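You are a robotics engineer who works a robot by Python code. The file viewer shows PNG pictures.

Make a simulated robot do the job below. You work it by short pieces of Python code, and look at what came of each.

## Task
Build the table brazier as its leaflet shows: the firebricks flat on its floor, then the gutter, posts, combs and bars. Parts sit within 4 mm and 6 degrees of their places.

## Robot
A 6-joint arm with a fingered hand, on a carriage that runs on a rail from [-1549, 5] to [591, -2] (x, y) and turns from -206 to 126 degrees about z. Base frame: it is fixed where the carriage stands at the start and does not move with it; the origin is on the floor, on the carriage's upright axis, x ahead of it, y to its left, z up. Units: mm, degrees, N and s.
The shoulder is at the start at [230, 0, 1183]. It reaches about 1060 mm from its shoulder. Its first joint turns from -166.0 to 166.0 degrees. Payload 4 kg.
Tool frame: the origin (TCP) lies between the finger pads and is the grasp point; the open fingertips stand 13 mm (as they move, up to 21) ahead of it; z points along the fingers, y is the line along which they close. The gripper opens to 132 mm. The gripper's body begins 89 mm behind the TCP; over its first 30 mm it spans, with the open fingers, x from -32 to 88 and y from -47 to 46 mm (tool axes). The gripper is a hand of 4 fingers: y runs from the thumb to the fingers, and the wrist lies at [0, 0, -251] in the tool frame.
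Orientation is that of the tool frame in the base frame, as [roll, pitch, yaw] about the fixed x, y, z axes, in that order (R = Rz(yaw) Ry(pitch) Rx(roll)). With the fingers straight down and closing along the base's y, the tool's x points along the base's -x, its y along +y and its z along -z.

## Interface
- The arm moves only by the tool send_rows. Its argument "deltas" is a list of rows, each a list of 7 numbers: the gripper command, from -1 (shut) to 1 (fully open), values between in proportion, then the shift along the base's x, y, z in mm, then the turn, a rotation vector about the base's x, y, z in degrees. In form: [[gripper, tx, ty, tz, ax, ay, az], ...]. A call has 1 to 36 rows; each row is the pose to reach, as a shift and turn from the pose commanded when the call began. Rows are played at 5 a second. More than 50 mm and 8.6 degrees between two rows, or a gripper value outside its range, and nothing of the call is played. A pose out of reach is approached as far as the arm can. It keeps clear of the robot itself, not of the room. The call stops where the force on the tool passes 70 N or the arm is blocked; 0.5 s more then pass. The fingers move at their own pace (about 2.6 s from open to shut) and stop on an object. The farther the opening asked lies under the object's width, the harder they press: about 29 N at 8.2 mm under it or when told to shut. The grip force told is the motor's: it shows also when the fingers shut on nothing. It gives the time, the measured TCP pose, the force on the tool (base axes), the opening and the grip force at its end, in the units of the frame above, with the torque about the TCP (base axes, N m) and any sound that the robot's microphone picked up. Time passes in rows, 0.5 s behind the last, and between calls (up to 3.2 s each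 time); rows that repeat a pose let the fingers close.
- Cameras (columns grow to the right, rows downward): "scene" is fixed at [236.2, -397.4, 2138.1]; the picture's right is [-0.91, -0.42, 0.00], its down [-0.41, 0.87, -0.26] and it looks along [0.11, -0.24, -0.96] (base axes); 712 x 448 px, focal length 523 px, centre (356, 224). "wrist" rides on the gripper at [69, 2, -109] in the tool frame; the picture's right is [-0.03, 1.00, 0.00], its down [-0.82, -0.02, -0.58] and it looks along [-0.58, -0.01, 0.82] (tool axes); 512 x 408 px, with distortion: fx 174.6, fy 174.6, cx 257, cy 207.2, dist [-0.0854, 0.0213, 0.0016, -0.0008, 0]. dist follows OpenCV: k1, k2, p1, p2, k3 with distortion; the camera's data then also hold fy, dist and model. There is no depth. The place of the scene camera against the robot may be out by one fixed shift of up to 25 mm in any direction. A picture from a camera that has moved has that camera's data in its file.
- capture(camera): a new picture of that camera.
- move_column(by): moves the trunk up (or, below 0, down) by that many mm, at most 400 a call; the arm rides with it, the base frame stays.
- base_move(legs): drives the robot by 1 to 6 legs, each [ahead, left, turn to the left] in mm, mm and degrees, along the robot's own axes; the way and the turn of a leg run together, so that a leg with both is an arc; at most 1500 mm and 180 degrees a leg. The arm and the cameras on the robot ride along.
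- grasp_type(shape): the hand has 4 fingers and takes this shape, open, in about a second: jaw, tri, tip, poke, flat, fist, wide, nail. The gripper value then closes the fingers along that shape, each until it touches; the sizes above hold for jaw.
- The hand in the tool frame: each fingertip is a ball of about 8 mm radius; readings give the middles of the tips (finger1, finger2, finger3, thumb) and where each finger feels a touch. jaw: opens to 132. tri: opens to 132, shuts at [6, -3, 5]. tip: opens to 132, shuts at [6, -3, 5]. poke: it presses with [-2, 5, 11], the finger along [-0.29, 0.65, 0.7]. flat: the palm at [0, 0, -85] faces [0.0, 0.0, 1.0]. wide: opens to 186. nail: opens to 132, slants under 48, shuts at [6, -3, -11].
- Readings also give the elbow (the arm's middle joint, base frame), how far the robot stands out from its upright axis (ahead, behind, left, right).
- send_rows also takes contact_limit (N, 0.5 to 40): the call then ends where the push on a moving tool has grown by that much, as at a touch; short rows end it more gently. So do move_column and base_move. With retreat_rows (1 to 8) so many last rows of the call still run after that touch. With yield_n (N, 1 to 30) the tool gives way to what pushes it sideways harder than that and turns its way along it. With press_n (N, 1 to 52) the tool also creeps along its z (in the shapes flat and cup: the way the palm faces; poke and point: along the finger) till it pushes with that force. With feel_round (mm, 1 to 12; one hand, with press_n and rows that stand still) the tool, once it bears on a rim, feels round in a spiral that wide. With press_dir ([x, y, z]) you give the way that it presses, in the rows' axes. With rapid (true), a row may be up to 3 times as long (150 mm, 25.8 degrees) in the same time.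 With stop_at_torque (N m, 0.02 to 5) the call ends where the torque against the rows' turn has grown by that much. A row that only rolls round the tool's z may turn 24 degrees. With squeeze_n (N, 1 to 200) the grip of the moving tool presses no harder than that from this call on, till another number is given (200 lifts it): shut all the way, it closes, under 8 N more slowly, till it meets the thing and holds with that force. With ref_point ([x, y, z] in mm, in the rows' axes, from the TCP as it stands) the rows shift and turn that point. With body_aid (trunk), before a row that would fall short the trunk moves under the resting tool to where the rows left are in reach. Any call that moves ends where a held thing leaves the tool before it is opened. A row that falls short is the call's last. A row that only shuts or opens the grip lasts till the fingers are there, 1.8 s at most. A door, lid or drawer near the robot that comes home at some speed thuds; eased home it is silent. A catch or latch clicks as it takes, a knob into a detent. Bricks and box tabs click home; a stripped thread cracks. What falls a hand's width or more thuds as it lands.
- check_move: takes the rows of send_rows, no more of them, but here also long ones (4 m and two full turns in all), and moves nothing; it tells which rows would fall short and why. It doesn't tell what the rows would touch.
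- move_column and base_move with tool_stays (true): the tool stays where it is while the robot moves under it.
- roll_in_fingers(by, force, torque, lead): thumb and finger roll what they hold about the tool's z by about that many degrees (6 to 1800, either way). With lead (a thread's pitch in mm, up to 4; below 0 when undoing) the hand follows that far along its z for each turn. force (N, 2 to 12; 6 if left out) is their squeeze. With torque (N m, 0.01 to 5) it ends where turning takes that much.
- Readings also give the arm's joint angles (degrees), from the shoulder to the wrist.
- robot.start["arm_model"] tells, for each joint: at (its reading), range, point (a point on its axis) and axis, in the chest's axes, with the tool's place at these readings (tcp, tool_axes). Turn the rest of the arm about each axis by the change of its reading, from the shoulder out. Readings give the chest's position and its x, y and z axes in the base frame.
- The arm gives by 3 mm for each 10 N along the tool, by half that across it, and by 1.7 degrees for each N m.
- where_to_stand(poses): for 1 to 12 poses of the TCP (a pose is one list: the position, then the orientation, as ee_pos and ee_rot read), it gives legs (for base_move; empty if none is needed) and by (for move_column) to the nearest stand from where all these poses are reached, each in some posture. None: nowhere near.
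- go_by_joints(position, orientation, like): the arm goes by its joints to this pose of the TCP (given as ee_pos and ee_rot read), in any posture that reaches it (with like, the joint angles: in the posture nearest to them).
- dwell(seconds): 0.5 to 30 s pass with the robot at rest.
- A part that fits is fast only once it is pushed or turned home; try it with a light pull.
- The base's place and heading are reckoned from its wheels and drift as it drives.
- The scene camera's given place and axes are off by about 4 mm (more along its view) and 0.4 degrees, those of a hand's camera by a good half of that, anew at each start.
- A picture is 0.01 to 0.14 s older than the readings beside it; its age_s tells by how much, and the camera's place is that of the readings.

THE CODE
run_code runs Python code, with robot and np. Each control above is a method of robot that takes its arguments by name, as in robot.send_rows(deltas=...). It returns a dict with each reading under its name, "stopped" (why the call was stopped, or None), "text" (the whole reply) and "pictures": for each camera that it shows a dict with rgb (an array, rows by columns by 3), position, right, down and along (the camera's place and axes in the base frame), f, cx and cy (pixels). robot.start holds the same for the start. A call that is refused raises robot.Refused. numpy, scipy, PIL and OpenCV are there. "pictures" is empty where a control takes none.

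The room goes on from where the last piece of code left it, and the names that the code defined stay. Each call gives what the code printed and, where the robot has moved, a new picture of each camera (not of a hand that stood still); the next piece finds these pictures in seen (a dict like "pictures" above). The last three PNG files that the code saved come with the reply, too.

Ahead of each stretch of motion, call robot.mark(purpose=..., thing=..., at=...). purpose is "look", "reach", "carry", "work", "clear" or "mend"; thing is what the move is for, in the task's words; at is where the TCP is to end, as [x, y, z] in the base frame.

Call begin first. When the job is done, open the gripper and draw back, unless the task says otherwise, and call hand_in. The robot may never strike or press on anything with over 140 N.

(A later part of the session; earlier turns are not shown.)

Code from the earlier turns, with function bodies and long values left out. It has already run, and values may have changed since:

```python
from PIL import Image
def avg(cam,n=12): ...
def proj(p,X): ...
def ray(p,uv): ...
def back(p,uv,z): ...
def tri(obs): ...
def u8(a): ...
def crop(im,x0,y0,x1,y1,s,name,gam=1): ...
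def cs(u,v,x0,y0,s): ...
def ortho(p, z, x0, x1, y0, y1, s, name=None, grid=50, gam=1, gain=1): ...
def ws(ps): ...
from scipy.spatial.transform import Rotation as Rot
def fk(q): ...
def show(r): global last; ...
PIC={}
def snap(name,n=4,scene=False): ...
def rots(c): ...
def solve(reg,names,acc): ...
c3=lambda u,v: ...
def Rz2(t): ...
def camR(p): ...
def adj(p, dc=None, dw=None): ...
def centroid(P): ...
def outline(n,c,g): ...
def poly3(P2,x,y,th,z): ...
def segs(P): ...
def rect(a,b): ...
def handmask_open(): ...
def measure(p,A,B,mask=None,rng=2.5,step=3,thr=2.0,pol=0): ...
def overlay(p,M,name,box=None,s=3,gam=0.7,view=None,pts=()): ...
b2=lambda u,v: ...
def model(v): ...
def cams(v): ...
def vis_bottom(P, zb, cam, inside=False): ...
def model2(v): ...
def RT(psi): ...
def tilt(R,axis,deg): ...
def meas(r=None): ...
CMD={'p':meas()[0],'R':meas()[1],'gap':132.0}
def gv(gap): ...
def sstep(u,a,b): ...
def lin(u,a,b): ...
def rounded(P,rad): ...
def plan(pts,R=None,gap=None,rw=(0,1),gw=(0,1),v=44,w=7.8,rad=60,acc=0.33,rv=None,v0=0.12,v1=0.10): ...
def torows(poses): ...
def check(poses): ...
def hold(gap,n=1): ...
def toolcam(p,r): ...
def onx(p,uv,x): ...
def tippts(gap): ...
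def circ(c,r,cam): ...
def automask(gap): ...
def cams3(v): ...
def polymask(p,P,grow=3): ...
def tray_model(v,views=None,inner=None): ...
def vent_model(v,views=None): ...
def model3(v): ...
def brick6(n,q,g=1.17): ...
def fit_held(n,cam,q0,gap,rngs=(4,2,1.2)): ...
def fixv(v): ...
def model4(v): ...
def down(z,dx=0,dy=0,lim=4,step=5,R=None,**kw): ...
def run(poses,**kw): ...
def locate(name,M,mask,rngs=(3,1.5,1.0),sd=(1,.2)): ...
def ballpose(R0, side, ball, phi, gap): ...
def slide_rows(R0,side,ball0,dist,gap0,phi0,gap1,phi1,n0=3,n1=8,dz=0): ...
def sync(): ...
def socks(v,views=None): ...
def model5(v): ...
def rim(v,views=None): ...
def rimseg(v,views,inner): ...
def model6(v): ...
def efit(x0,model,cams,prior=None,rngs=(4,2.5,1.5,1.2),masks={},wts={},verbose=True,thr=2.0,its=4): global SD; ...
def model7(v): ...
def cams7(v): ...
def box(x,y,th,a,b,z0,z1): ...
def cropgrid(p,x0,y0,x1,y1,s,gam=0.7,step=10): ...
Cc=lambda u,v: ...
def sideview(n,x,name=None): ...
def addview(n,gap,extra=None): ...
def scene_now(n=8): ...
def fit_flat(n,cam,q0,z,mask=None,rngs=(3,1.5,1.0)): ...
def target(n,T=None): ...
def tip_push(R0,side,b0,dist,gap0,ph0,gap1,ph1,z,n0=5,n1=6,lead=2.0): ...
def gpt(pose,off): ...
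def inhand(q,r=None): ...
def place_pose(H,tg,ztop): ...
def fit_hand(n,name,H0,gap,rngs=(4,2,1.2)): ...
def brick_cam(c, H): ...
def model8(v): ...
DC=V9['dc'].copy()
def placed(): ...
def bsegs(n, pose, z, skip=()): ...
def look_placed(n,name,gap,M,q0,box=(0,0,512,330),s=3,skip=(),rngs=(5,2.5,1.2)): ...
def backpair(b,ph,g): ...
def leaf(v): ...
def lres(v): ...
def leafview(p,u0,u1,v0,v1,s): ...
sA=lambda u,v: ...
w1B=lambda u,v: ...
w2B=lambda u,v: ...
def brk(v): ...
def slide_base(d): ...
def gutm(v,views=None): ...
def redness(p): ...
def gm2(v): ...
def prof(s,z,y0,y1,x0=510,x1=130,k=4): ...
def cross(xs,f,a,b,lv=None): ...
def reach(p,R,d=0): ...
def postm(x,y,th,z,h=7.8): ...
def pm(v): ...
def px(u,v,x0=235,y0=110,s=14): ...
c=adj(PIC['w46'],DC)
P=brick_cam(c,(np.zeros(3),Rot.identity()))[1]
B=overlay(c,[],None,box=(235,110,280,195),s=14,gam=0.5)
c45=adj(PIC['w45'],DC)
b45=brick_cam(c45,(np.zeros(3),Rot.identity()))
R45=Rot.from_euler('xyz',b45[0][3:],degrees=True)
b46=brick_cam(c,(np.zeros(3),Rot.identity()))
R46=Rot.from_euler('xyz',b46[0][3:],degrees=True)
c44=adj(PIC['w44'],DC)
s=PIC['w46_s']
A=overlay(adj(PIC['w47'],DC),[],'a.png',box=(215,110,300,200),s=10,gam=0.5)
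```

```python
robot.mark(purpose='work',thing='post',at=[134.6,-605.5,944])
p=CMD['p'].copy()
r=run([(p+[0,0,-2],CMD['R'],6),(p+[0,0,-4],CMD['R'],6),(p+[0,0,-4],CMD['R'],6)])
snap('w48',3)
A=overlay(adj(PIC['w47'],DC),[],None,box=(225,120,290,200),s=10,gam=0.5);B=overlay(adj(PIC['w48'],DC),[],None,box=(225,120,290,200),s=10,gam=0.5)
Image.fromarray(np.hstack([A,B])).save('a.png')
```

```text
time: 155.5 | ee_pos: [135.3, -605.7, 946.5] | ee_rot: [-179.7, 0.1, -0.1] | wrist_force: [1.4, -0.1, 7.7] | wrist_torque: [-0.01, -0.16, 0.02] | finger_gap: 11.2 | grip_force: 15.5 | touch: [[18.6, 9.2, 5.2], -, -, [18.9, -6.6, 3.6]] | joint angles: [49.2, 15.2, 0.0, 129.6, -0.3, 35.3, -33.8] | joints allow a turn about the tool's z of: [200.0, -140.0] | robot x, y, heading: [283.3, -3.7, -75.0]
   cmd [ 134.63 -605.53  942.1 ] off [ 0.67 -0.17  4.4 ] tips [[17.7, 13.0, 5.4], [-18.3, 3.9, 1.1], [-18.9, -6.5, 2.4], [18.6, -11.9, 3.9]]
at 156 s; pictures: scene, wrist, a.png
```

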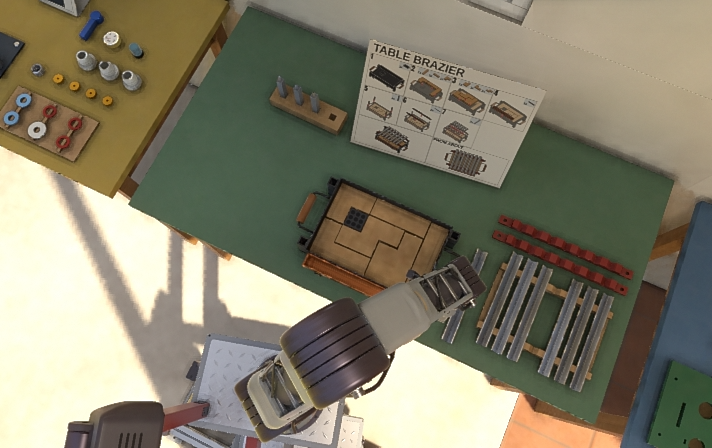

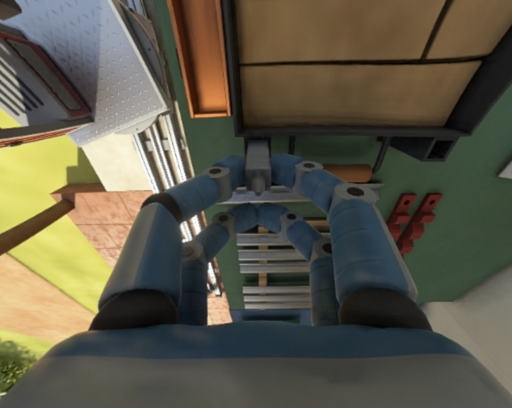

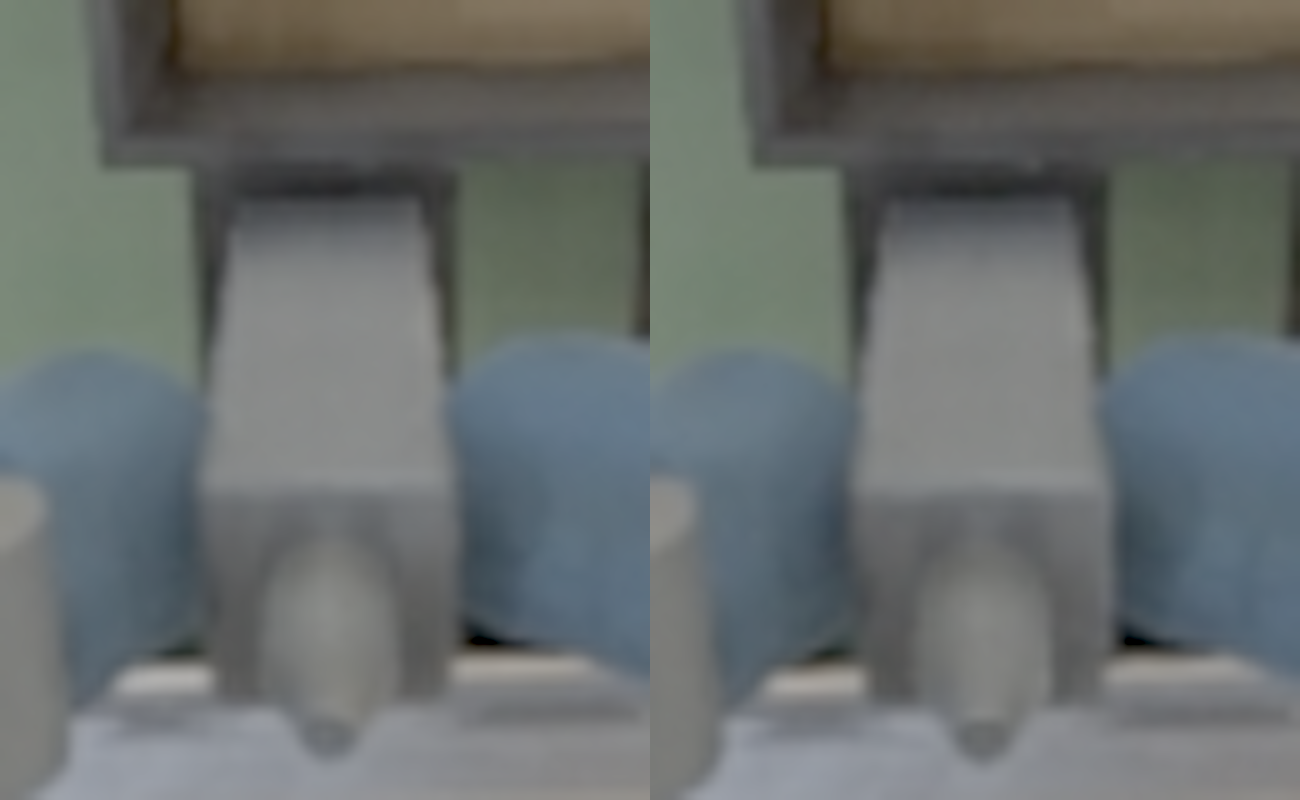

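```python
def leave(z,gap=36,n=2):
    p=CMD['p'].copy(); p[2]=z
    return [(p,CMD['R'],CMD['gap']+ (gap-CMD['gap'])*0.0),(p,CMD['R'],gap)]
robot.mark(purpose='clear',thing='post',at=[134.6,-605.5,1000])
p=CMD['p']+[0,0,3.5]
r=run([(p,CMD['R'],20),(p,CMD['R'],34),(p,CMD['R'],36)])
G=np.array([606.9,-960.2,922.5])
robot.mark(purpose='reach',thing='post',at=G.tolist())
ps=plan([p+[0,0,62],np.r_[G[:2],1005],G],R=RT(-2.4),v=44,rad=45,rw=(0.15,0.85))
for q in ps[:4]+ps[-7:]: print(np.round(q[0],1))
check(ps)
if r['finger_gap']>28: r=run(ps)
snap('w49',4,True)
A=overlay(adj(PIC['w49'],DC),[],'a.png',box=(180,40,340,240),s=5,gam=0.6)
```

```text
time: 157.8 | ee_pos: [135.3, -605.7, 946.6] | ee_rot: [-179.7, 0.2, -0.1] | wrist_force: [0.1, 0.4, -0.2] | mean force: [0.0, 0.24, 0.04] | wrist_torque: [-0.03, -0.02, 0.01] | finger_gap: 36.5 | grip_force: 0.1 | joint angles: [49.1, 15.1, 0.0, 129.7, -0.6, 35.3, -33.4] | joints allow a turn about the tool's z of: [200.0, -140.0] | robot x, y, heading: [283.3, -3.7, -75.0]
   cmd [ 134.63 -605.53  945.6 ] off [ 0.67 -0.17  1.  ] tips [[18.0, 25.2, 5.8], [-17.8, 26.1, 4.8], [-18.2, -26.2, 5.4], [18.5, -25.9, 5.9]]
[ 134.6 -605.5  958.1]
[ 137.5 -607.7  984.4]
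[ 162.3 -626.3 1006.8]
[ 197.2 -652.5 1007.3]
[ 511.4 -888.5 1005.5]
[ 546.3 -914.7 1005.3]
[ 581.1 -940.9 1004.1]
[ 604.4 -958.3  980.5]
[ 606.9 -960.2  951.4]
[ 606.9 -960.2  932. ]
[ 606.9 -960.2  922.5]
19 rows: every row is in reach
fingertips at the last pose, as now bent (base frame): [[624.0, -987.0, 918.0], [588.0, -985.0, 918.0], [590.0, -933.0, 918.0], [627.0, -936.0, 918.0]]
time: 162.1 | ee_pos: [607.8, -960.1, 923.5] | ee_rot: [-179.7, 0.5, -2.0] | wrist_force: [0.3, -0.4, 0.4] | wrist_torque: [0.06, -0.02, 0.0] | finger_gap: 36.7 | grip_force: 0.1 | joint angles: [-5.1, 55.2, 0.0, 59.1, -0.3, 66.2, 22.2] | joints allow a turn about the tool's z of: [150.0, -190.0] | robot x, y, heading: [283.3, -3.7, -75.0]
   cmd [ 606.9 -960.2  922.5] off [0.9 0.1 1. ] tips [[18.0, 25.2, 5.8], [-17.8, 26.1, 4.8], [-18.2, -26.2, 5.4], [18.5, -25.9, 5.9]]
at 162 s; pictures: scene, wrist, a.png
```

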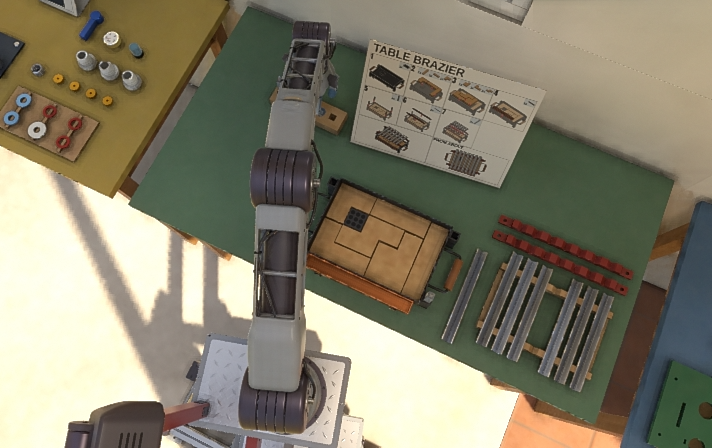

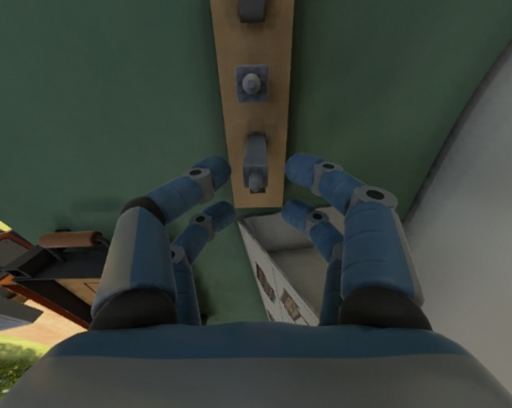

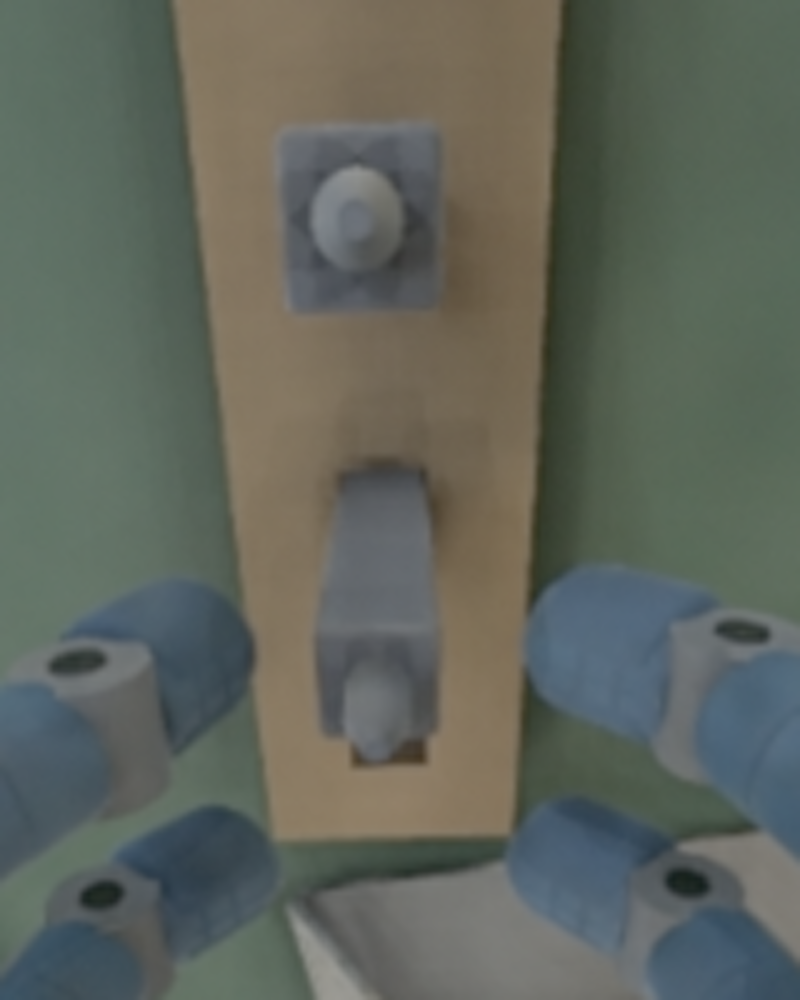

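```python
p=CMD['p']+[0.8,1.4,-0.6]
r=run([(p,CMD['R'],6),(p,CMD['R'],6)],squeeze_n=16)
snap('w50',3)
def carry_post(H,via,name):
    robot.mark(purpose='carry',thing='post',at=[H[0],H[1],950])
    p0=CMD['p']
    ps=plan([p0+[0,0,92]]+via+[H],R=RT(-0.15),v=42,rad=50,rw=(0.2,0.9),acc=0.2)
    t=check(ps)
    if 'every row' in t:
        r=run(ps); PIC[name]=avg('wrist',12)[0]; PIC[name+'_s']=avg('scene',3)[0]
        overlay(adj(PIC[name],DC),[],'a.png',box=(235,110,280,195),s=14,gam=0.5)
        return r
if 9<r['finger_gap']<13:
    p0=CMD['p']; H=np.array([134.3,-775.7,1008.])
    r=carry_post(H,[p0+[-45,70,105],np.r_[H[:2]+[50,-12],1025]],'w51')
```

```text
time: 162.9 | ee_pos: [607.9, -958.3, 923.6] | ee_rot: [-179.7, 0.5, -2.0] | wrist_force: [-0.1, 0.2, 0.1] | wrist_torque: [0.02, 0.0, 0.01] | finger_gap: 14.6 | grip_force: 0.9 | touch: [[18.0, 7.8, 4.6], -, -, [19.4, -8.3, 4.6]] | joint angles: [-5.1, 55.0, 0.0, 59.5, -0.3, 65.9, 22.3] | joints allow a turn about the tool's z of: [150.0, -190.0] | robot x, y, heading: [283.3, -3.7, -75.0]
   cmd [ 607.7 -958.8  921.9] off [0.2 0.5 1.7] tips [[17.6, 14.7, 5.4], [-18.0, 12.1, 4.1], [-18.0, -12.3, 4.0], [19.3, -14.9, 4.8]]
at 163 s; pictures: scene, wrist
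```

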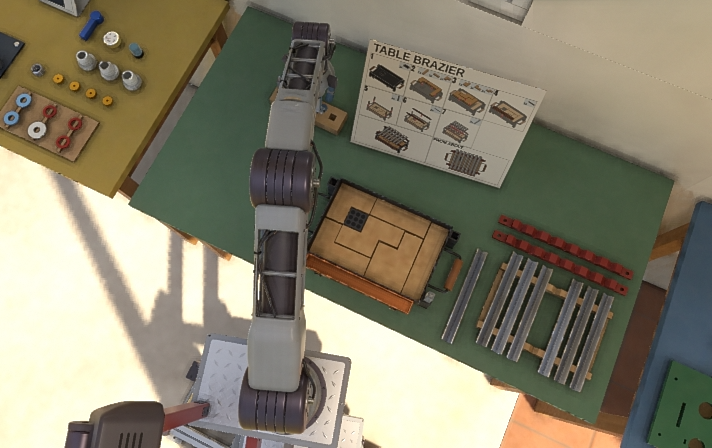

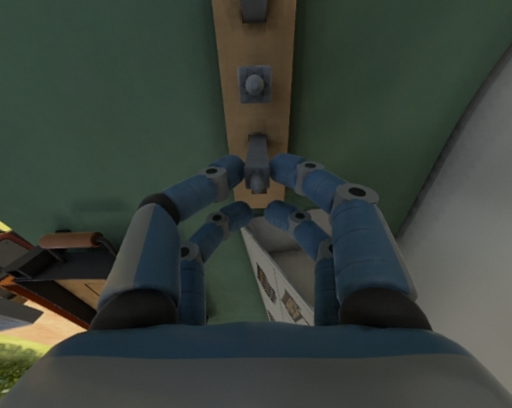

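```python
r=run(hold(6,2),squeeze_n=16)
snap('w50',3)
if r['grip_force']>12:
    p0=CMD['p']; H=np.array([134.3,-775.7,1008.])
    r=carry_post(H,[p0+[-45,70,105],np.r_[H[:2]+[50,-12],1025]],'w51')
```

```text
time: 163.5 | ee_pos: [607.9, -958.3, 923.1] | ee_rot: [-179.7, 0.5, -2.0] | wrist_force: [0.2, 0.3, 0.5] | mean force: [0.01, -0.04, 0.16] | wrist_torque: [0.0, 0.01, -0.02] | finger_gap: 11.9 | grip_force: 15.7 | touch: [[17.4, 7.6, 5.2], -, -, [19.7, -7.3, 4.5]] | joint angles: [-5.1, 55.0, 0.0, 59.5, -0.3, 65.9, 22.3] | joints allow a turn about the tool's z of: [150.0, -190.0] | robot x, y, heading: [283.3, -3.7, -75.0]
   cmd [ 607.7 -958.8  921.9] off [0.2 0.5 1.2] tips [[18.0, 12.7, 4.2], [-17.7, 4.5, 2.3], [-18.4, -5.7, 2.4], [19.4, -12.5, 4.3]]
20 rows: every row is in reach
fingertips at the last pose, as now bent (base frame): [[152.0, -788.0, 1004.0], [116.0, -780.0, 1007.0], [116.0, -769.0, 1007.0], [153.0, -762.0, 1005.0]]
time: 167.9 | ee_pos: [134.5, -775.1, 1009.4] | ee_rot: [179.9, 0.3, 0.0] | wrist_force: [0.3, 0.6, -1.4] | wrist_torque: [-0.01, -0.01, 0.02] | finger_gap: 11.2 | grip_force: 15.9 | touch: [[18.1, 8.2, 5.1], -, -, [18.4, -8.1, 3.7]] | joint angles: [39.1, 25.6, 0.0, 100.3, -0.3, 54.0, -24.0] | joints allow a turn about the tool's z of: [190.0, -140.0] | robot x, y, heading: [283.3, -3.7, -75.0]
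   cmd [ 134.3 -775.7 1008. ] off [0.2 0.6 1.4] tips [[18.0, 12.7, 4.2], [-17.7, 4.5, 2.3], [-17.6, -4.8, 2.2], [19.3, -12.3, 4.5]]
at 168 s; pictures: scene, wrist, a.png
```

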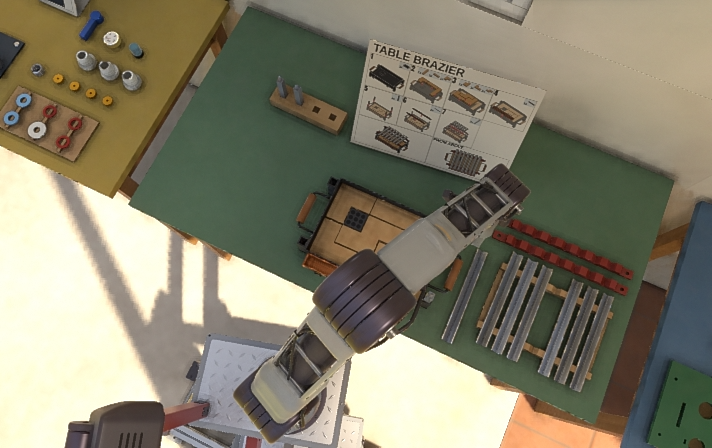

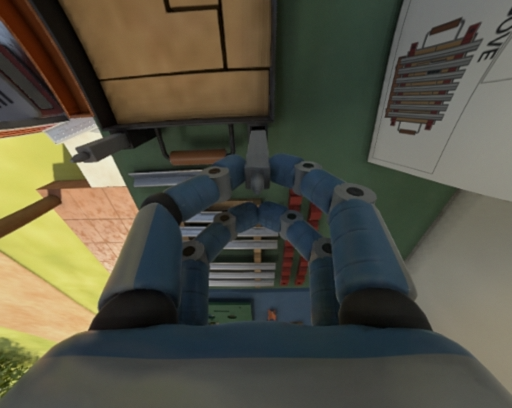

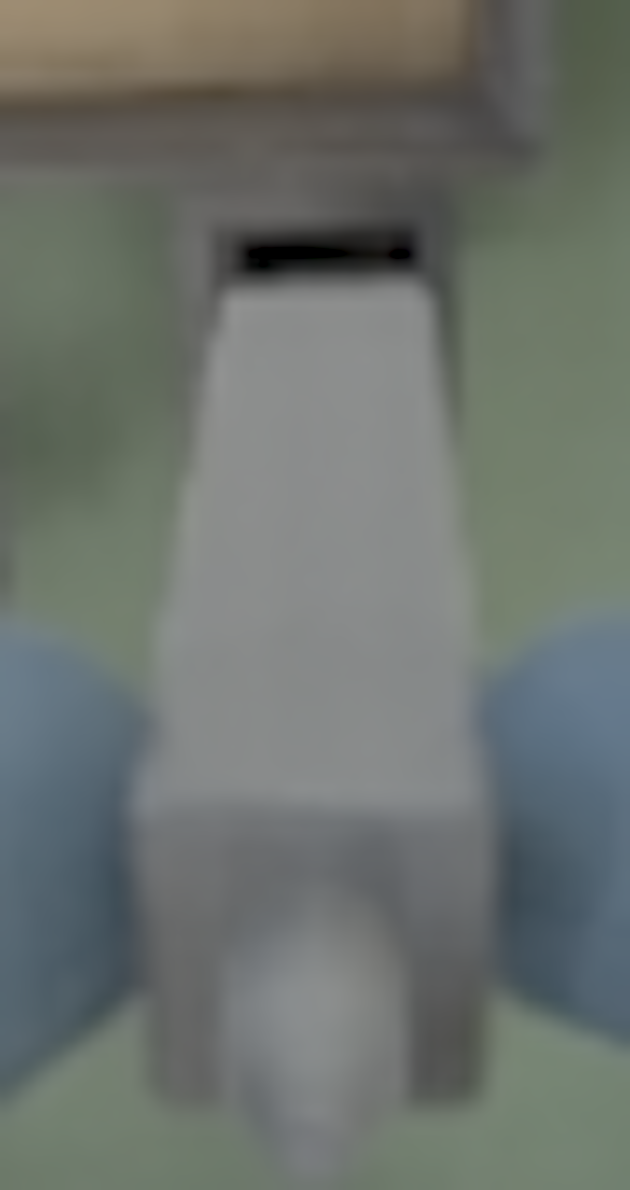

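```python
def foot_off(name,hole,foot,L=95.):
    c=adj(PIC[name],DC); P=brick_cam(c,(np.zeros(3),Rot.identity()))[1]
    h=back(c,px(*hole),897.3); f=back(c,px(*foot),P[2]-L)
    d=h-f-[0.45,0,0]; print('TCP',np.round(P,1),'hole',np.round(h,1),'foot',np.round(f,1),'move',np.round(d[:2],2)); return d
foot_off('w46',(299,245),(326,285))
d=foot_off('w51',(316,230),(328,282),94.3)
r=down(935,dx=d[0],dy=d[1],lim=6,step=4)
snap('w52',4,True)
A=overlay(adj(PIC['w52'],DC),[],'a.png',box=(215,110,300,200),s=10,gam=0.5)
```

```text
TCP [ 134.9 -606.5 1008.4] hole [ 161.5 -605.5  897.3] foot [ 161.4 -607.8  913.4] move [-0.38  2.24]
TCP [ 132.7 -775.2 1008.9] hole [ 160.2 -775.7  897.3] foot [ 159.5 -776.6  914.6] move [0.28 0.94]
time: 172.0 | ee_pos: [134.2, -774.0, 947.3] | ee_rot: [179.9, 0.2, 0.0] | wrist_force: [0.5, -0.7, 2.0] | wrist_torque: [0.04, -0.04, -0.02] | finger_gap: 10.7 | grip_force: 15.8 | touch: [[18.3, 7.6, 4.8], -, -, [18.4, -7.5, 4.3]] | joint angles: [39.1, 30.1, 0.0, 103.7, -0.3, 46.2, -23.9] | joints allow a turn about the tool's z of: [190.0, -140.0] | robot x, y, heading: [283.3, -3.7, -75.0] | stopped in row 18: the force on the tool changed by as much as was asked; the commanded pose now lies on the row's line, as far along as the tool got
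   cmd [ 134.58 -774.76  947.6 ] gap 6.0
at 172 s; pictures: scene, wrist, a.png
```

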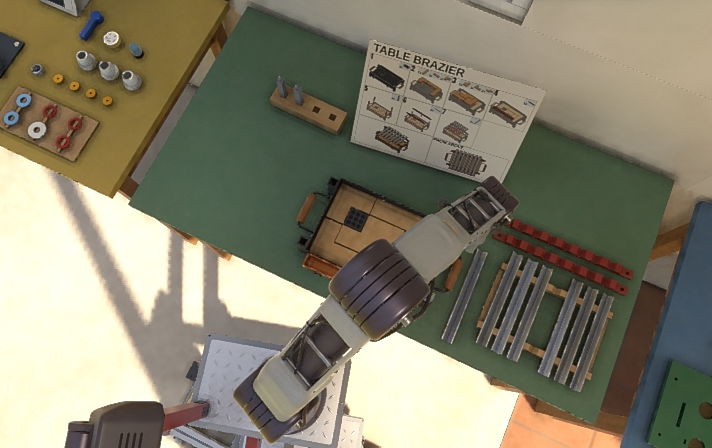

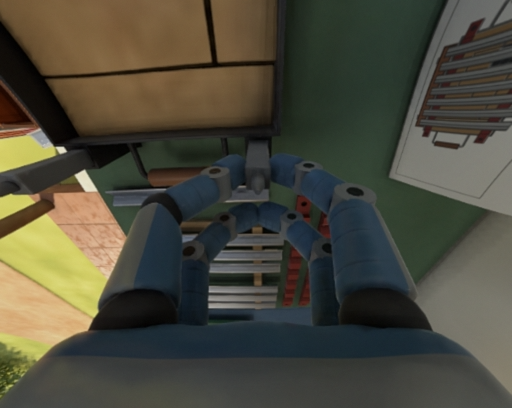

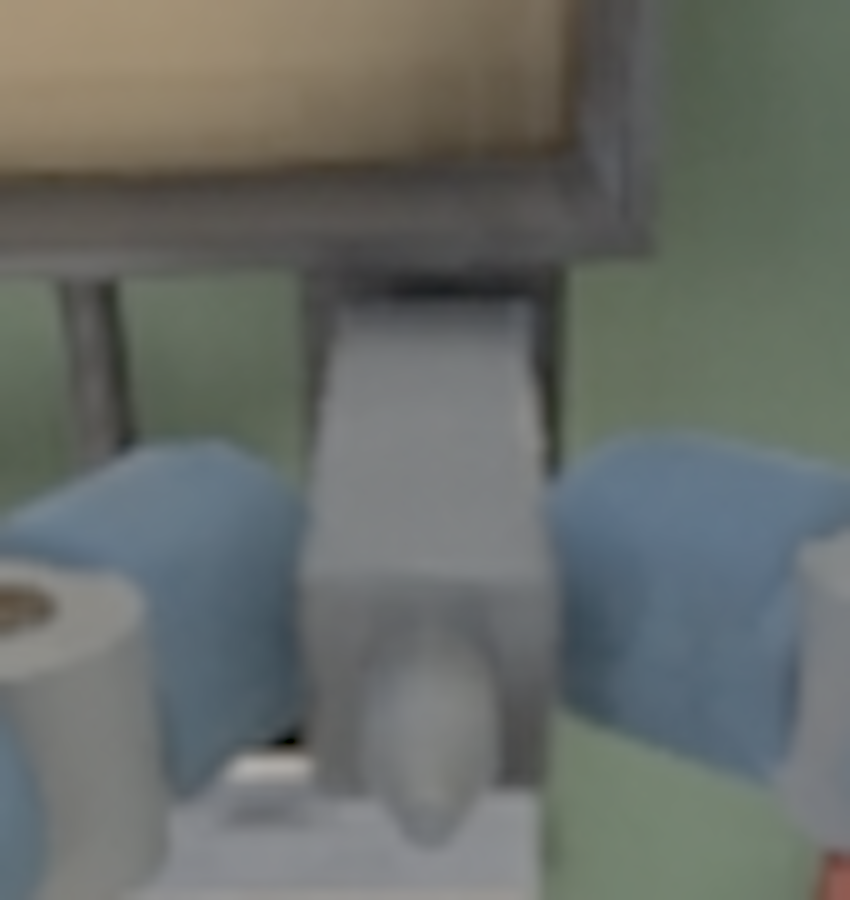

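```python
def next_post(G,via,name):
    p=CMD['p'].copy()
    robot.mark(purpose='clear',thing='post',at=[p[0],p[1],1000])
    r=run(hold(36,1))
    if r['finger_gap']<28: return r
    robot.mark(purpose='reach',thing='post',at=G.tolist())
    ps=plan([p+[0,0,62]]+via+[np.r_[G[:2],1005],G],R=RT(-2.4),v=44,rad=45,rw=(0.15,0.85))
    if 'every row' in check(ps): r=run(ps)
    snap(name,4,True)
    overlay(adj(PIC[name],DC),[],'a.png',box=(180,40,340,240),s=5,gam=0.6)
    return r
r=next_post(np.array([657.7,-960.6,922.]),[],'w53')
im=leafview(adj(PIC['w51'],DC),230,410,0,95,7); im2=leafview(adj(PIC['w52'],DC),230,410,0,95,7)
Image.fromarray(np.vstack([im,im2])).save('b.png')
```

```text
time: 173.6 | ee_pos: [134.2, -774.0, 947.3] | ee_rot: [-180.0, 0.3, 0.0] | wrist_force: [0.6, -0.5, -0.4] | mean force: [0.05, -0.11, 0.43] | wrist_torque: [0.04, -0.03, 0.01] | finger_gap: 38.0 | grip_force: 0.0 | joint angles: [39.1, 30.1, 0.0, 103.7, -0.4, 46.2, -23.8] | joints allow a turn about the tool's z of: [190.0, -140.0] | robot x, y, heading: [283.3, -3.7, -75.0]
   cmd [ 134.58 -774.76  947.6 ] off [-0.38  0.76 -0.3 ] tips [[17.6, 26.2, 5.0], [-17.5, 24.9, 5.5], [-18.7, -26.2, 5.3], [18.8, -25.7, 5.4]]
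19 rows: every row is in reach
fingertips at the last pose, as now bent (base frame): [[675.0, -987.0, 917.0], [639.0, -985.0, 917.0], [641.0, -934.0, 917.0], [678.0, -935.0, 917.0]]
time: 177.9 | ee_pos: [657.4, -959.8, 922.7] | ee_rot: [-179.8, 0.1, -2.0] | wrist_force: [0.5, -0.7, -0.4] | wrist_torque: [0.0, 0.02, 0.02] | finger_gap: 38.0 | grip_force: 0.0 | joint angles: [-8.6, 58.5, 0.0, 52.4, 0.0, 69.3, 25.8] | joints allow a turn about the tool's z of: [140.0, -190.0] | robot x, y, heading: [283.3, -3.7, -75.0]
   cmd [ 657.7 -960.6  922. ] off [-0.3  0.8  0.7] tips [[17.6, 26.2, 5.0], [-17.9, 25.7, 5.2], [-18.7, -26.2, 5.3], [18.8, -25.7, 5.4]]
at 178 s; pictures: scene, wrist, a.png, b.png
```

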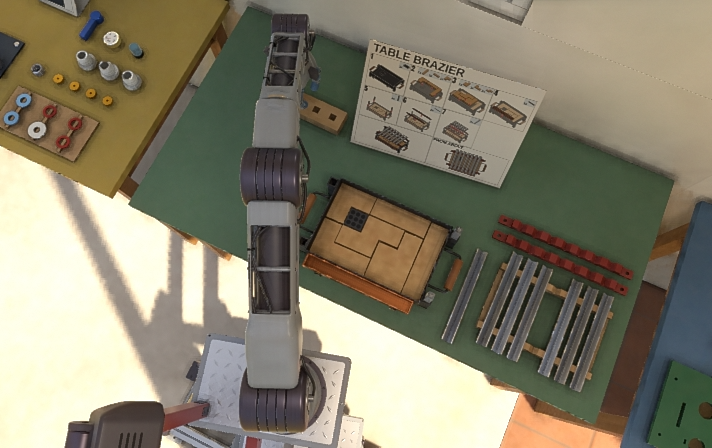

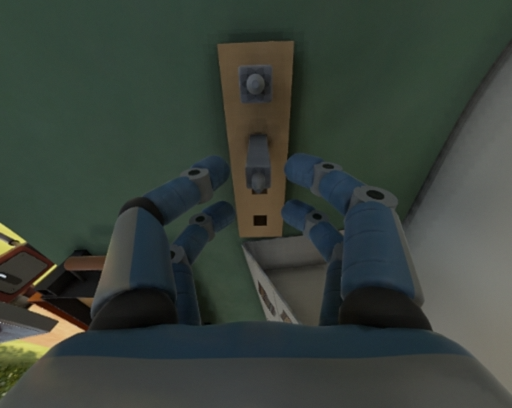

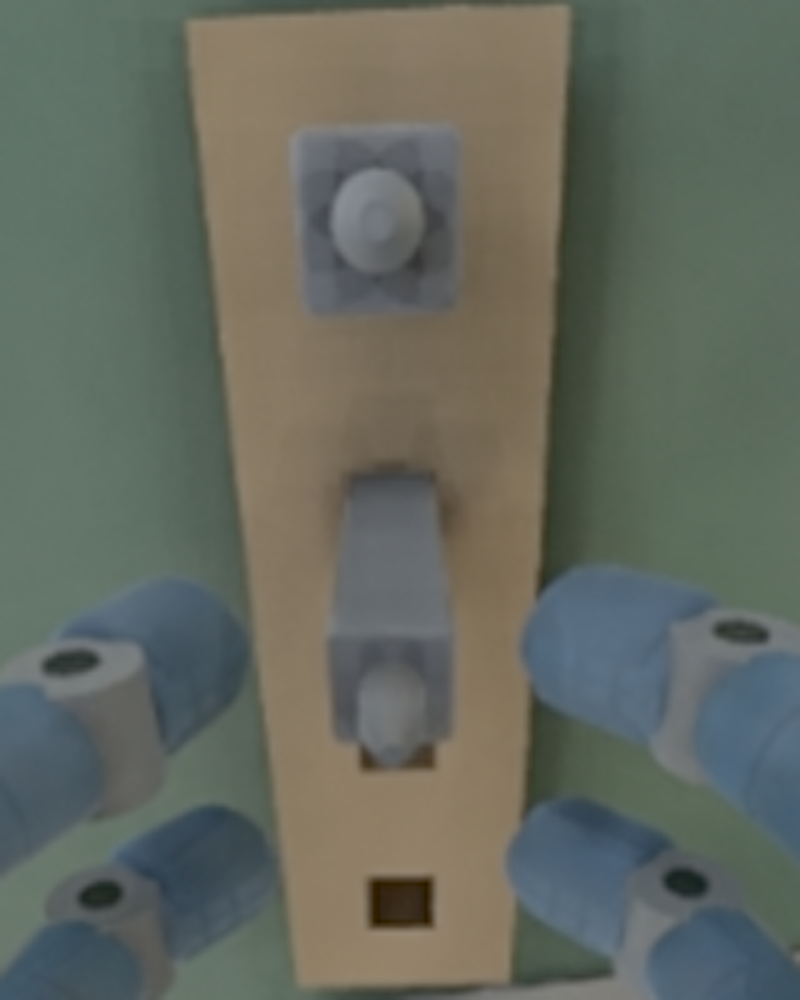

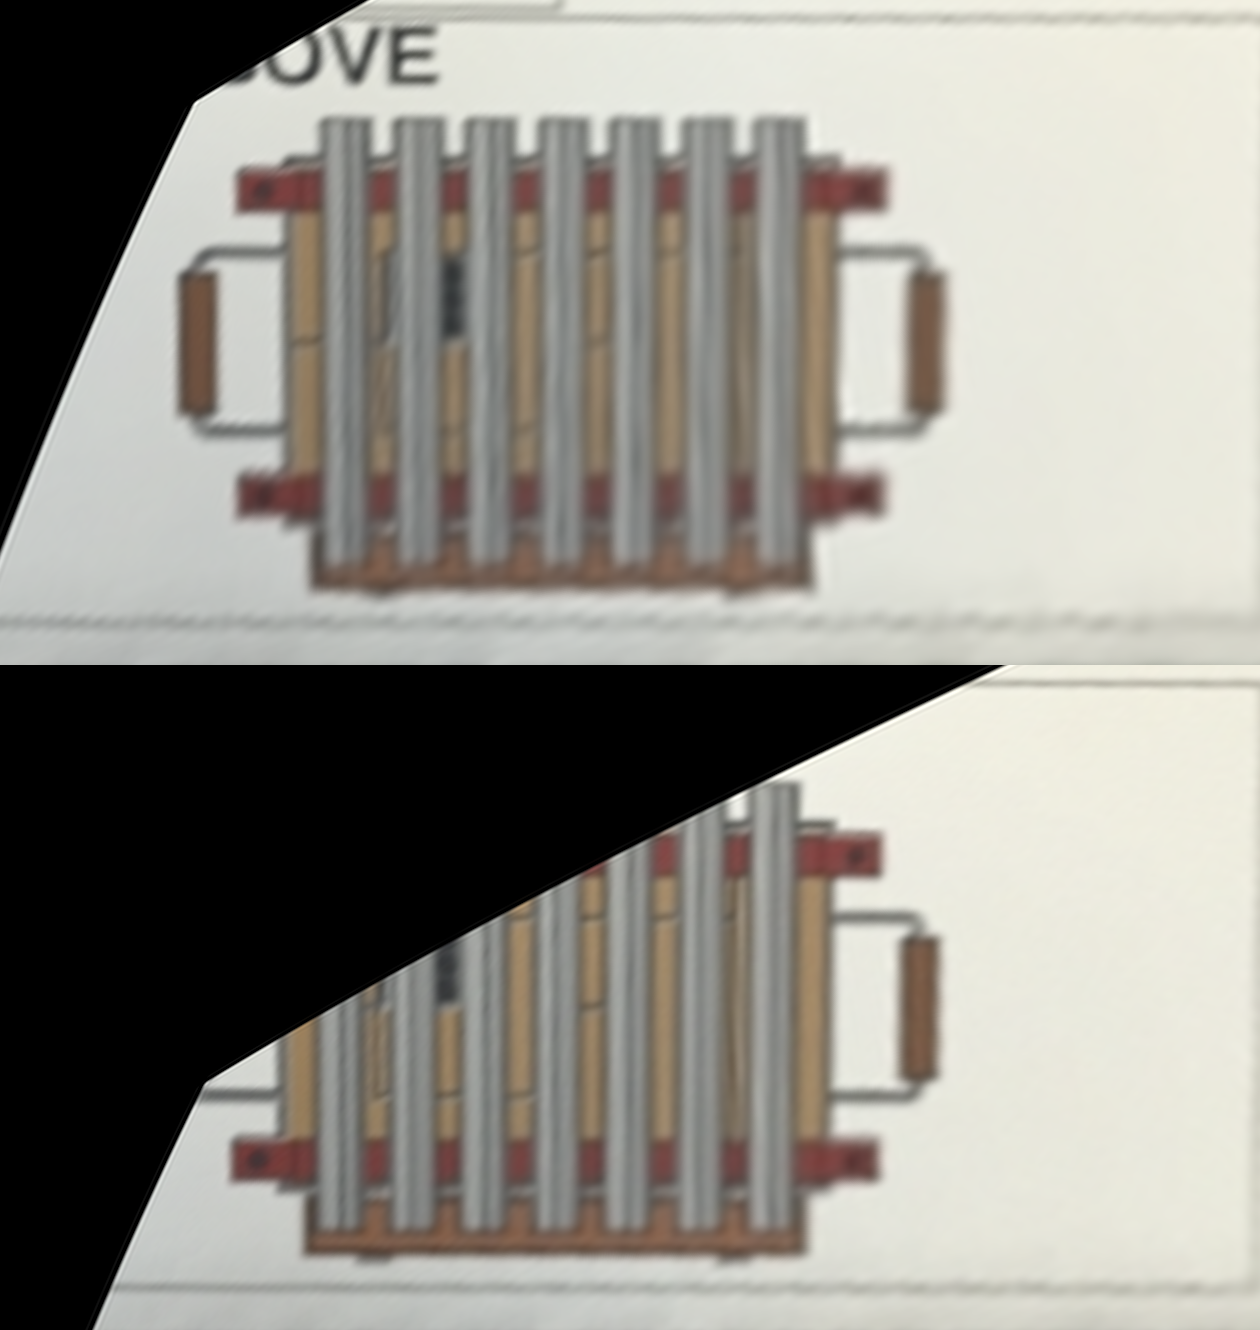

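```python
r=run(hold(6,2),squeeze_n=16)
snap('w54',3)
if r['grip_force']>12:
    p0=CMD['p']; H=np.array([467.2,-606.0,1008.])
    r=carry_post(H,[p0+[-35,70,105],np.r_[H[:2]+[25,-45],1025]],'w55')
```

```text
time: 179.1 | ee_pos: [657.3, -959.7, 922.2] | ee_rot: [-179.8, 0.1, -2.0] | wrist_force: [0.1, 0.3, -0.8] | mean force: [0.09, 0.26, -0.19] | wrist_torque: [-0.04, 0.02, 0.0] | finger_gap: 14.5 | grip_force: 16.0 | touch: [[17.6, 6.9, 3.9], -, -, [18.6, -8.4, 3.7]] | joint angles: [-8.6, 58.5, 0.0, 52.4, 0.0, 69.3, 25.8] | joints allow a turn about the tool's z of: [140.0, -190.0] | robot x, y, heading: [283.3, -3.7, -75.0]
   cmd [ 657.7 -960.6  922. ] off [-0.4  0.9  0.2] tips [[17.5, 11.7, 3.8], [-17.1, 4.8, 1.2], [-17.4, -5.1, 0.8], [18.4, -14.0, 5.0]]
17 rows: every row is in reach
fingertips at the last pose, as now bent (base frame): [[485.0, -618.0, 1004.0], [449.0, -611.0, 1007.0], [449.0, -601.0, 1007.0], [486.0, -592.0, 1004.0]]
time: 183.0 | ee_pos: [468.0, -606.3, 1008.5] | ee_rot: [-180.0, 0.3, 0.0] | wrist_force: [-0.2, 0.0, -1.4] | wrist_torque: [0.0, 0.03, 0.03] | finger_gap: 12.7 | grip_force: 15.9 | touch: [[18.3, 7.5, 3.6], -, -, [17.9, -8.4, 3.9]] | joint angles: [-3.4, 2.8, 0.0, 133.7, -0.3, 43.8, 18.7] | joints allow a turn about the tool's z of: [150.0, -190.0] | robot x, y, heading: [283.3, -3.7, -75.0]
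   cmd [ 467.2 -606.  1008. ] off [ 0.8 -0.3  0.5] tips [[17.5, 11.7, 3.8], [-17.1, 4.8, 1.2], [-17.1, -4.0, 2.1], [18.1, -13.7, 3.5]]
at 183 s; pictures: scene, wrist, a.png
```

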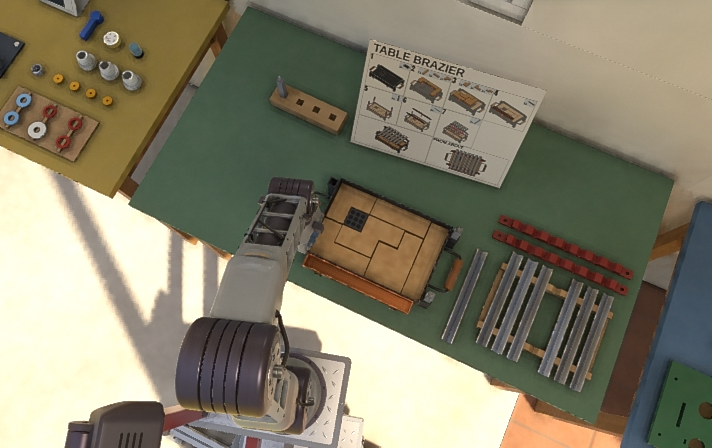

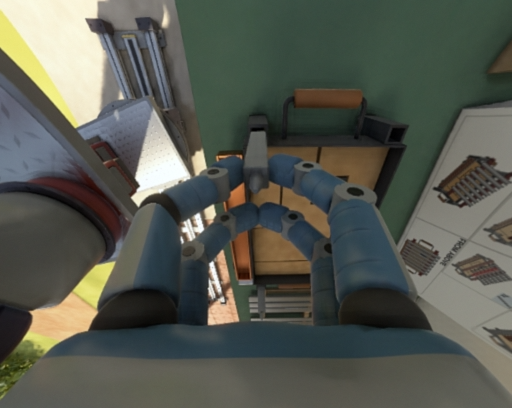

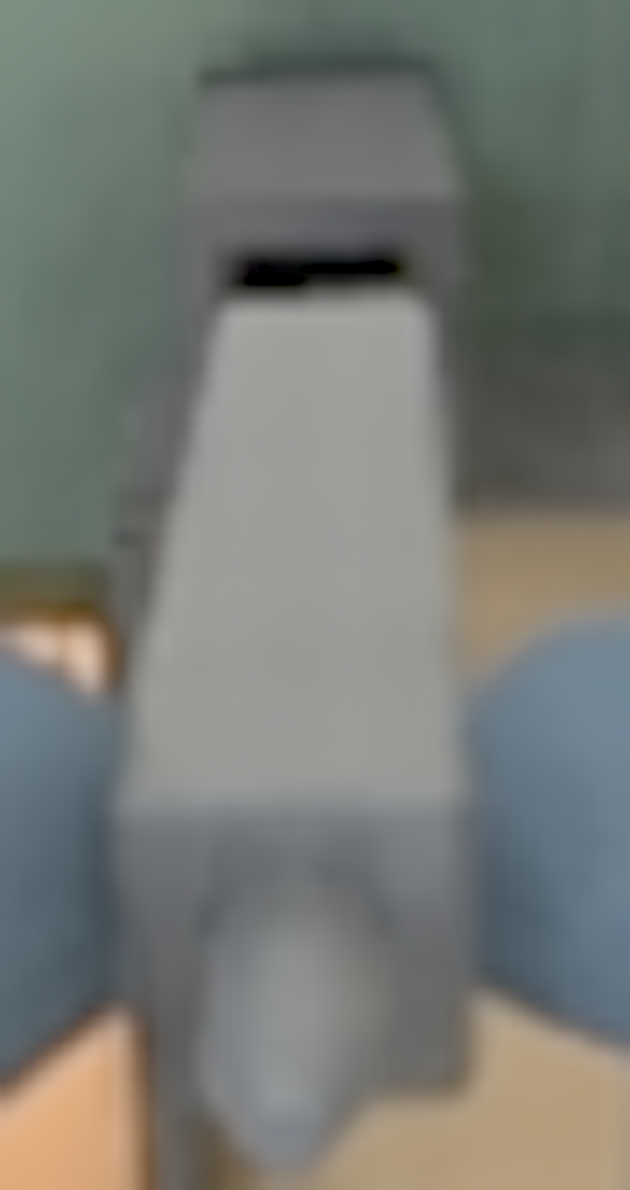

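```python
d=foot_off('w55',(324,243),(328,297),94.8)
r=down(935,dx=d[0],dy=d[1],lim=6,step=4)
snap('w56',4,True)
A=overlay(adj(PIC['w56'],DC),[],'a.png',box=(215,110,300,200),s=10,gam=0.5)
```

```text
TCP [ 467.2 -607.4 1007.9] hole [ 493.8 -608.6  897.3] foot [ 492.7 -608.9  913.1] move [0.63 0.26]
time: 184.8 | ee_pos: [467.7, -606.8, 990.4] | ee_rot: [-179.9, 0.3, 0.0] | wrist_force: [-0.4, -0.2, -0.6] | wrist_torque: [-0.03, 0.0, -0.01] | finger_gap: 13.7 | grip_force: 15.8 | touch: [[19.3, 8.0, 4.7], -, -, [18.8, -7.8, 3.7]] | joint angles: [-3.4, 4.7, 0.0, 134.9, -0.3, 40.6, 18.7] | joints allow a turn about the tool's z of: [150.0, -190.0] | robot x, y, heading: [283.3, -3.7, -75.0] | stopped in row 7: the force on the tool changed by as much as was asked; the commanded pose now lies on the row's line, as far along as the tool got
   cmd [ 467.83 -605.74  990.7 ] gap 6.0
at 185 s; pictures: scene, wrist, a.png
```

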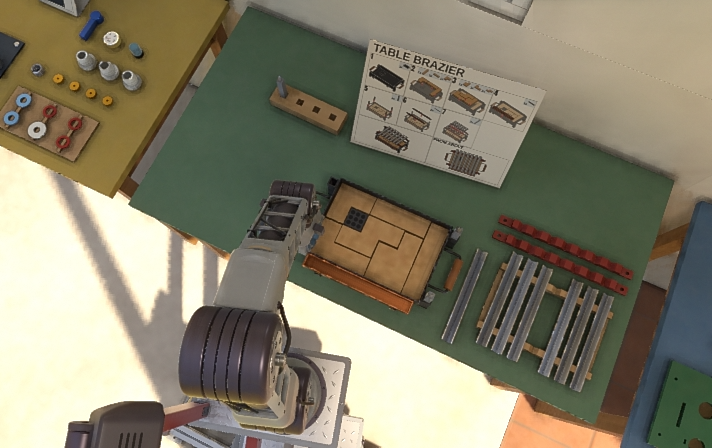

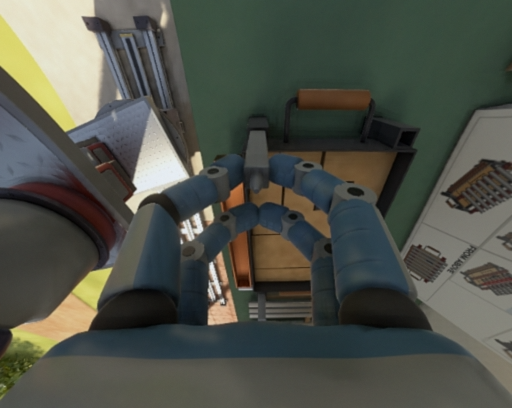

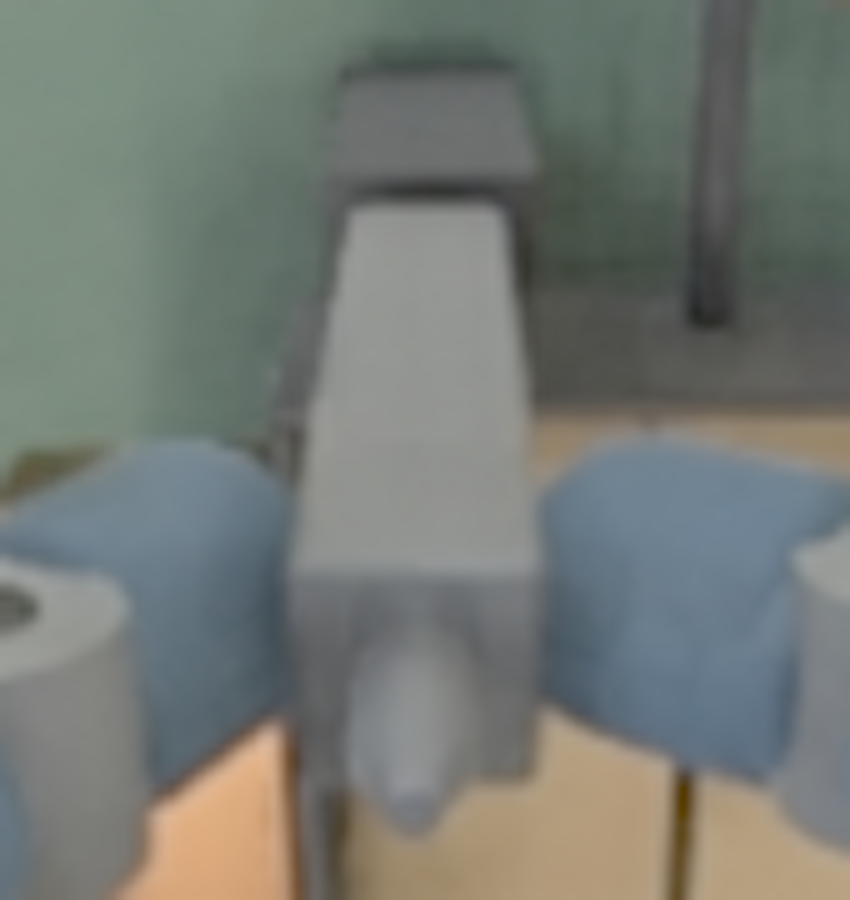

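```python
r=down(935,dx=1.1,dy=-0.4,lim=9,step=3)
snap('w57',4,True)
A=overlay(adj(PIC['w57'],DC),[],'a.png',box=(215,110,300,200),s=10,gam=0.5)
```

```text
time: 188.8 | ee_pos: [470.2, -606.2, 947.7] | ee_rot: [-179.7, 0.0, 0.0] | wrist_force: [-0.8, 0.2, 3.6] | wrist_torque: [0.01, -0.04, -0.05] | finger_gap: 13.4 | grip_force: 15.9 | touch: [[18.1, 7.5, 4.2], -, -, [18.2, -8.7, 3.9]] | joint angles: [-3.5, 10.0, 0.0, 137.4, -0.2, 32.9, 18.7] | joints allow a turn about the tool's z of: [150.0, -190.0] | robot x, y, heading: [283.3, -3.7, -75.0] | stopped in row 18: the force on the tool changed by as much as was asked; the commanded pose now lies on the row's line, as far along as the tool got
   cmd [ 468.93 -606.14  948.  ] gap 6.0
at 189 s; pictures: scene, wrist, a.png
```

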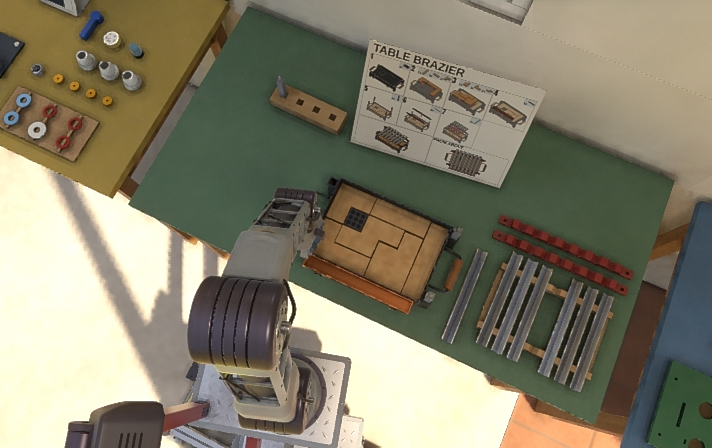

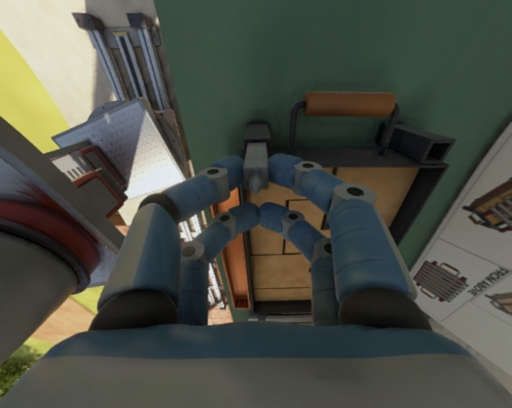

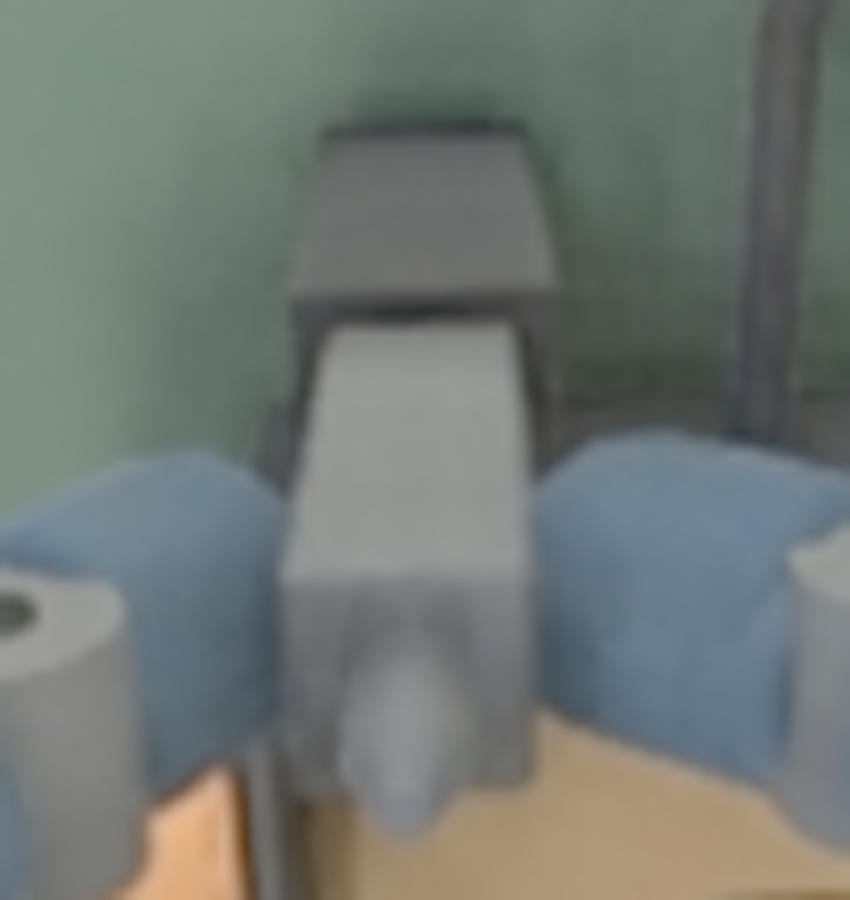

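```python
r=next_post(np.array([707.7,-962.8,922.]),[],'w58')
```

```text
time: 191.3 | ee_pos: [470.1, -606.1, 947.9] | ee_rot: [-179.8, 0.4, 0.1] | wrist_force: [0.6, -0.7, -0.7] | mean force: [-0.22, -0.07, 0.46] | wrist_torque: [0.03, -0.01, 0.01] | finger_gap: 36.4 | grip_force: 0.1 | joint angles: [-3.6, 9.9, 0.0, 137.3, -0.3, 33.0, 18.9] | joints allow a turn about the tool's z of: [150.0, -190.0] | robot x, y, heading: [283.3, -3.7, -75.0]
   cmd [ 468.93 -606.14  948.  ] off [ 1.17  0.04 -0.1 ] tips [[18.3, 27.0, 4.6], [-17.6, 25.0, 5.0], [-18.5, -26.3, 4.6], [19.1, -25.7, 5.3]]
16 rows: every row is in reach
fingertips at the last pose, as now bent (base frame): [[725.0, -989.0, 916.0], [689.0, -987.0, 916.0], [691.0, -936.0, 916.0], [728.0, -937.0, 916.0]]
time: 195.0 | ee_pos: [707.8, -962.3, 919.5] | ee_rot: [180.0, 0.3, -2.2] | wrist_force: [-1.1, 0.2, 0.7] | wrist_torque: [-0.02, 0.04, 0.0] | finger_gap: 36.5 | grip_force: 0.2 | joint angles: [-12.1, 63.7, 0.0, 42.0, -0.3, 74.4, 29.3] | joints allow a turn about the tool's z of: [140.0, -200.0] | robot x, y, heading: [283.3, -3.7, -75.0]
   cmd [ 707.7 -962.8  922. ] off [ 0.1  0.5 -2.5] tips [[18.3, 27.0, 4.6], [-17.9, 25.9, 4.7], [-18.5, -26.3, 4.6], [19.1, -25.7, 5.3]]
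at 195 s; pictures: scene, wrist, a.png
```

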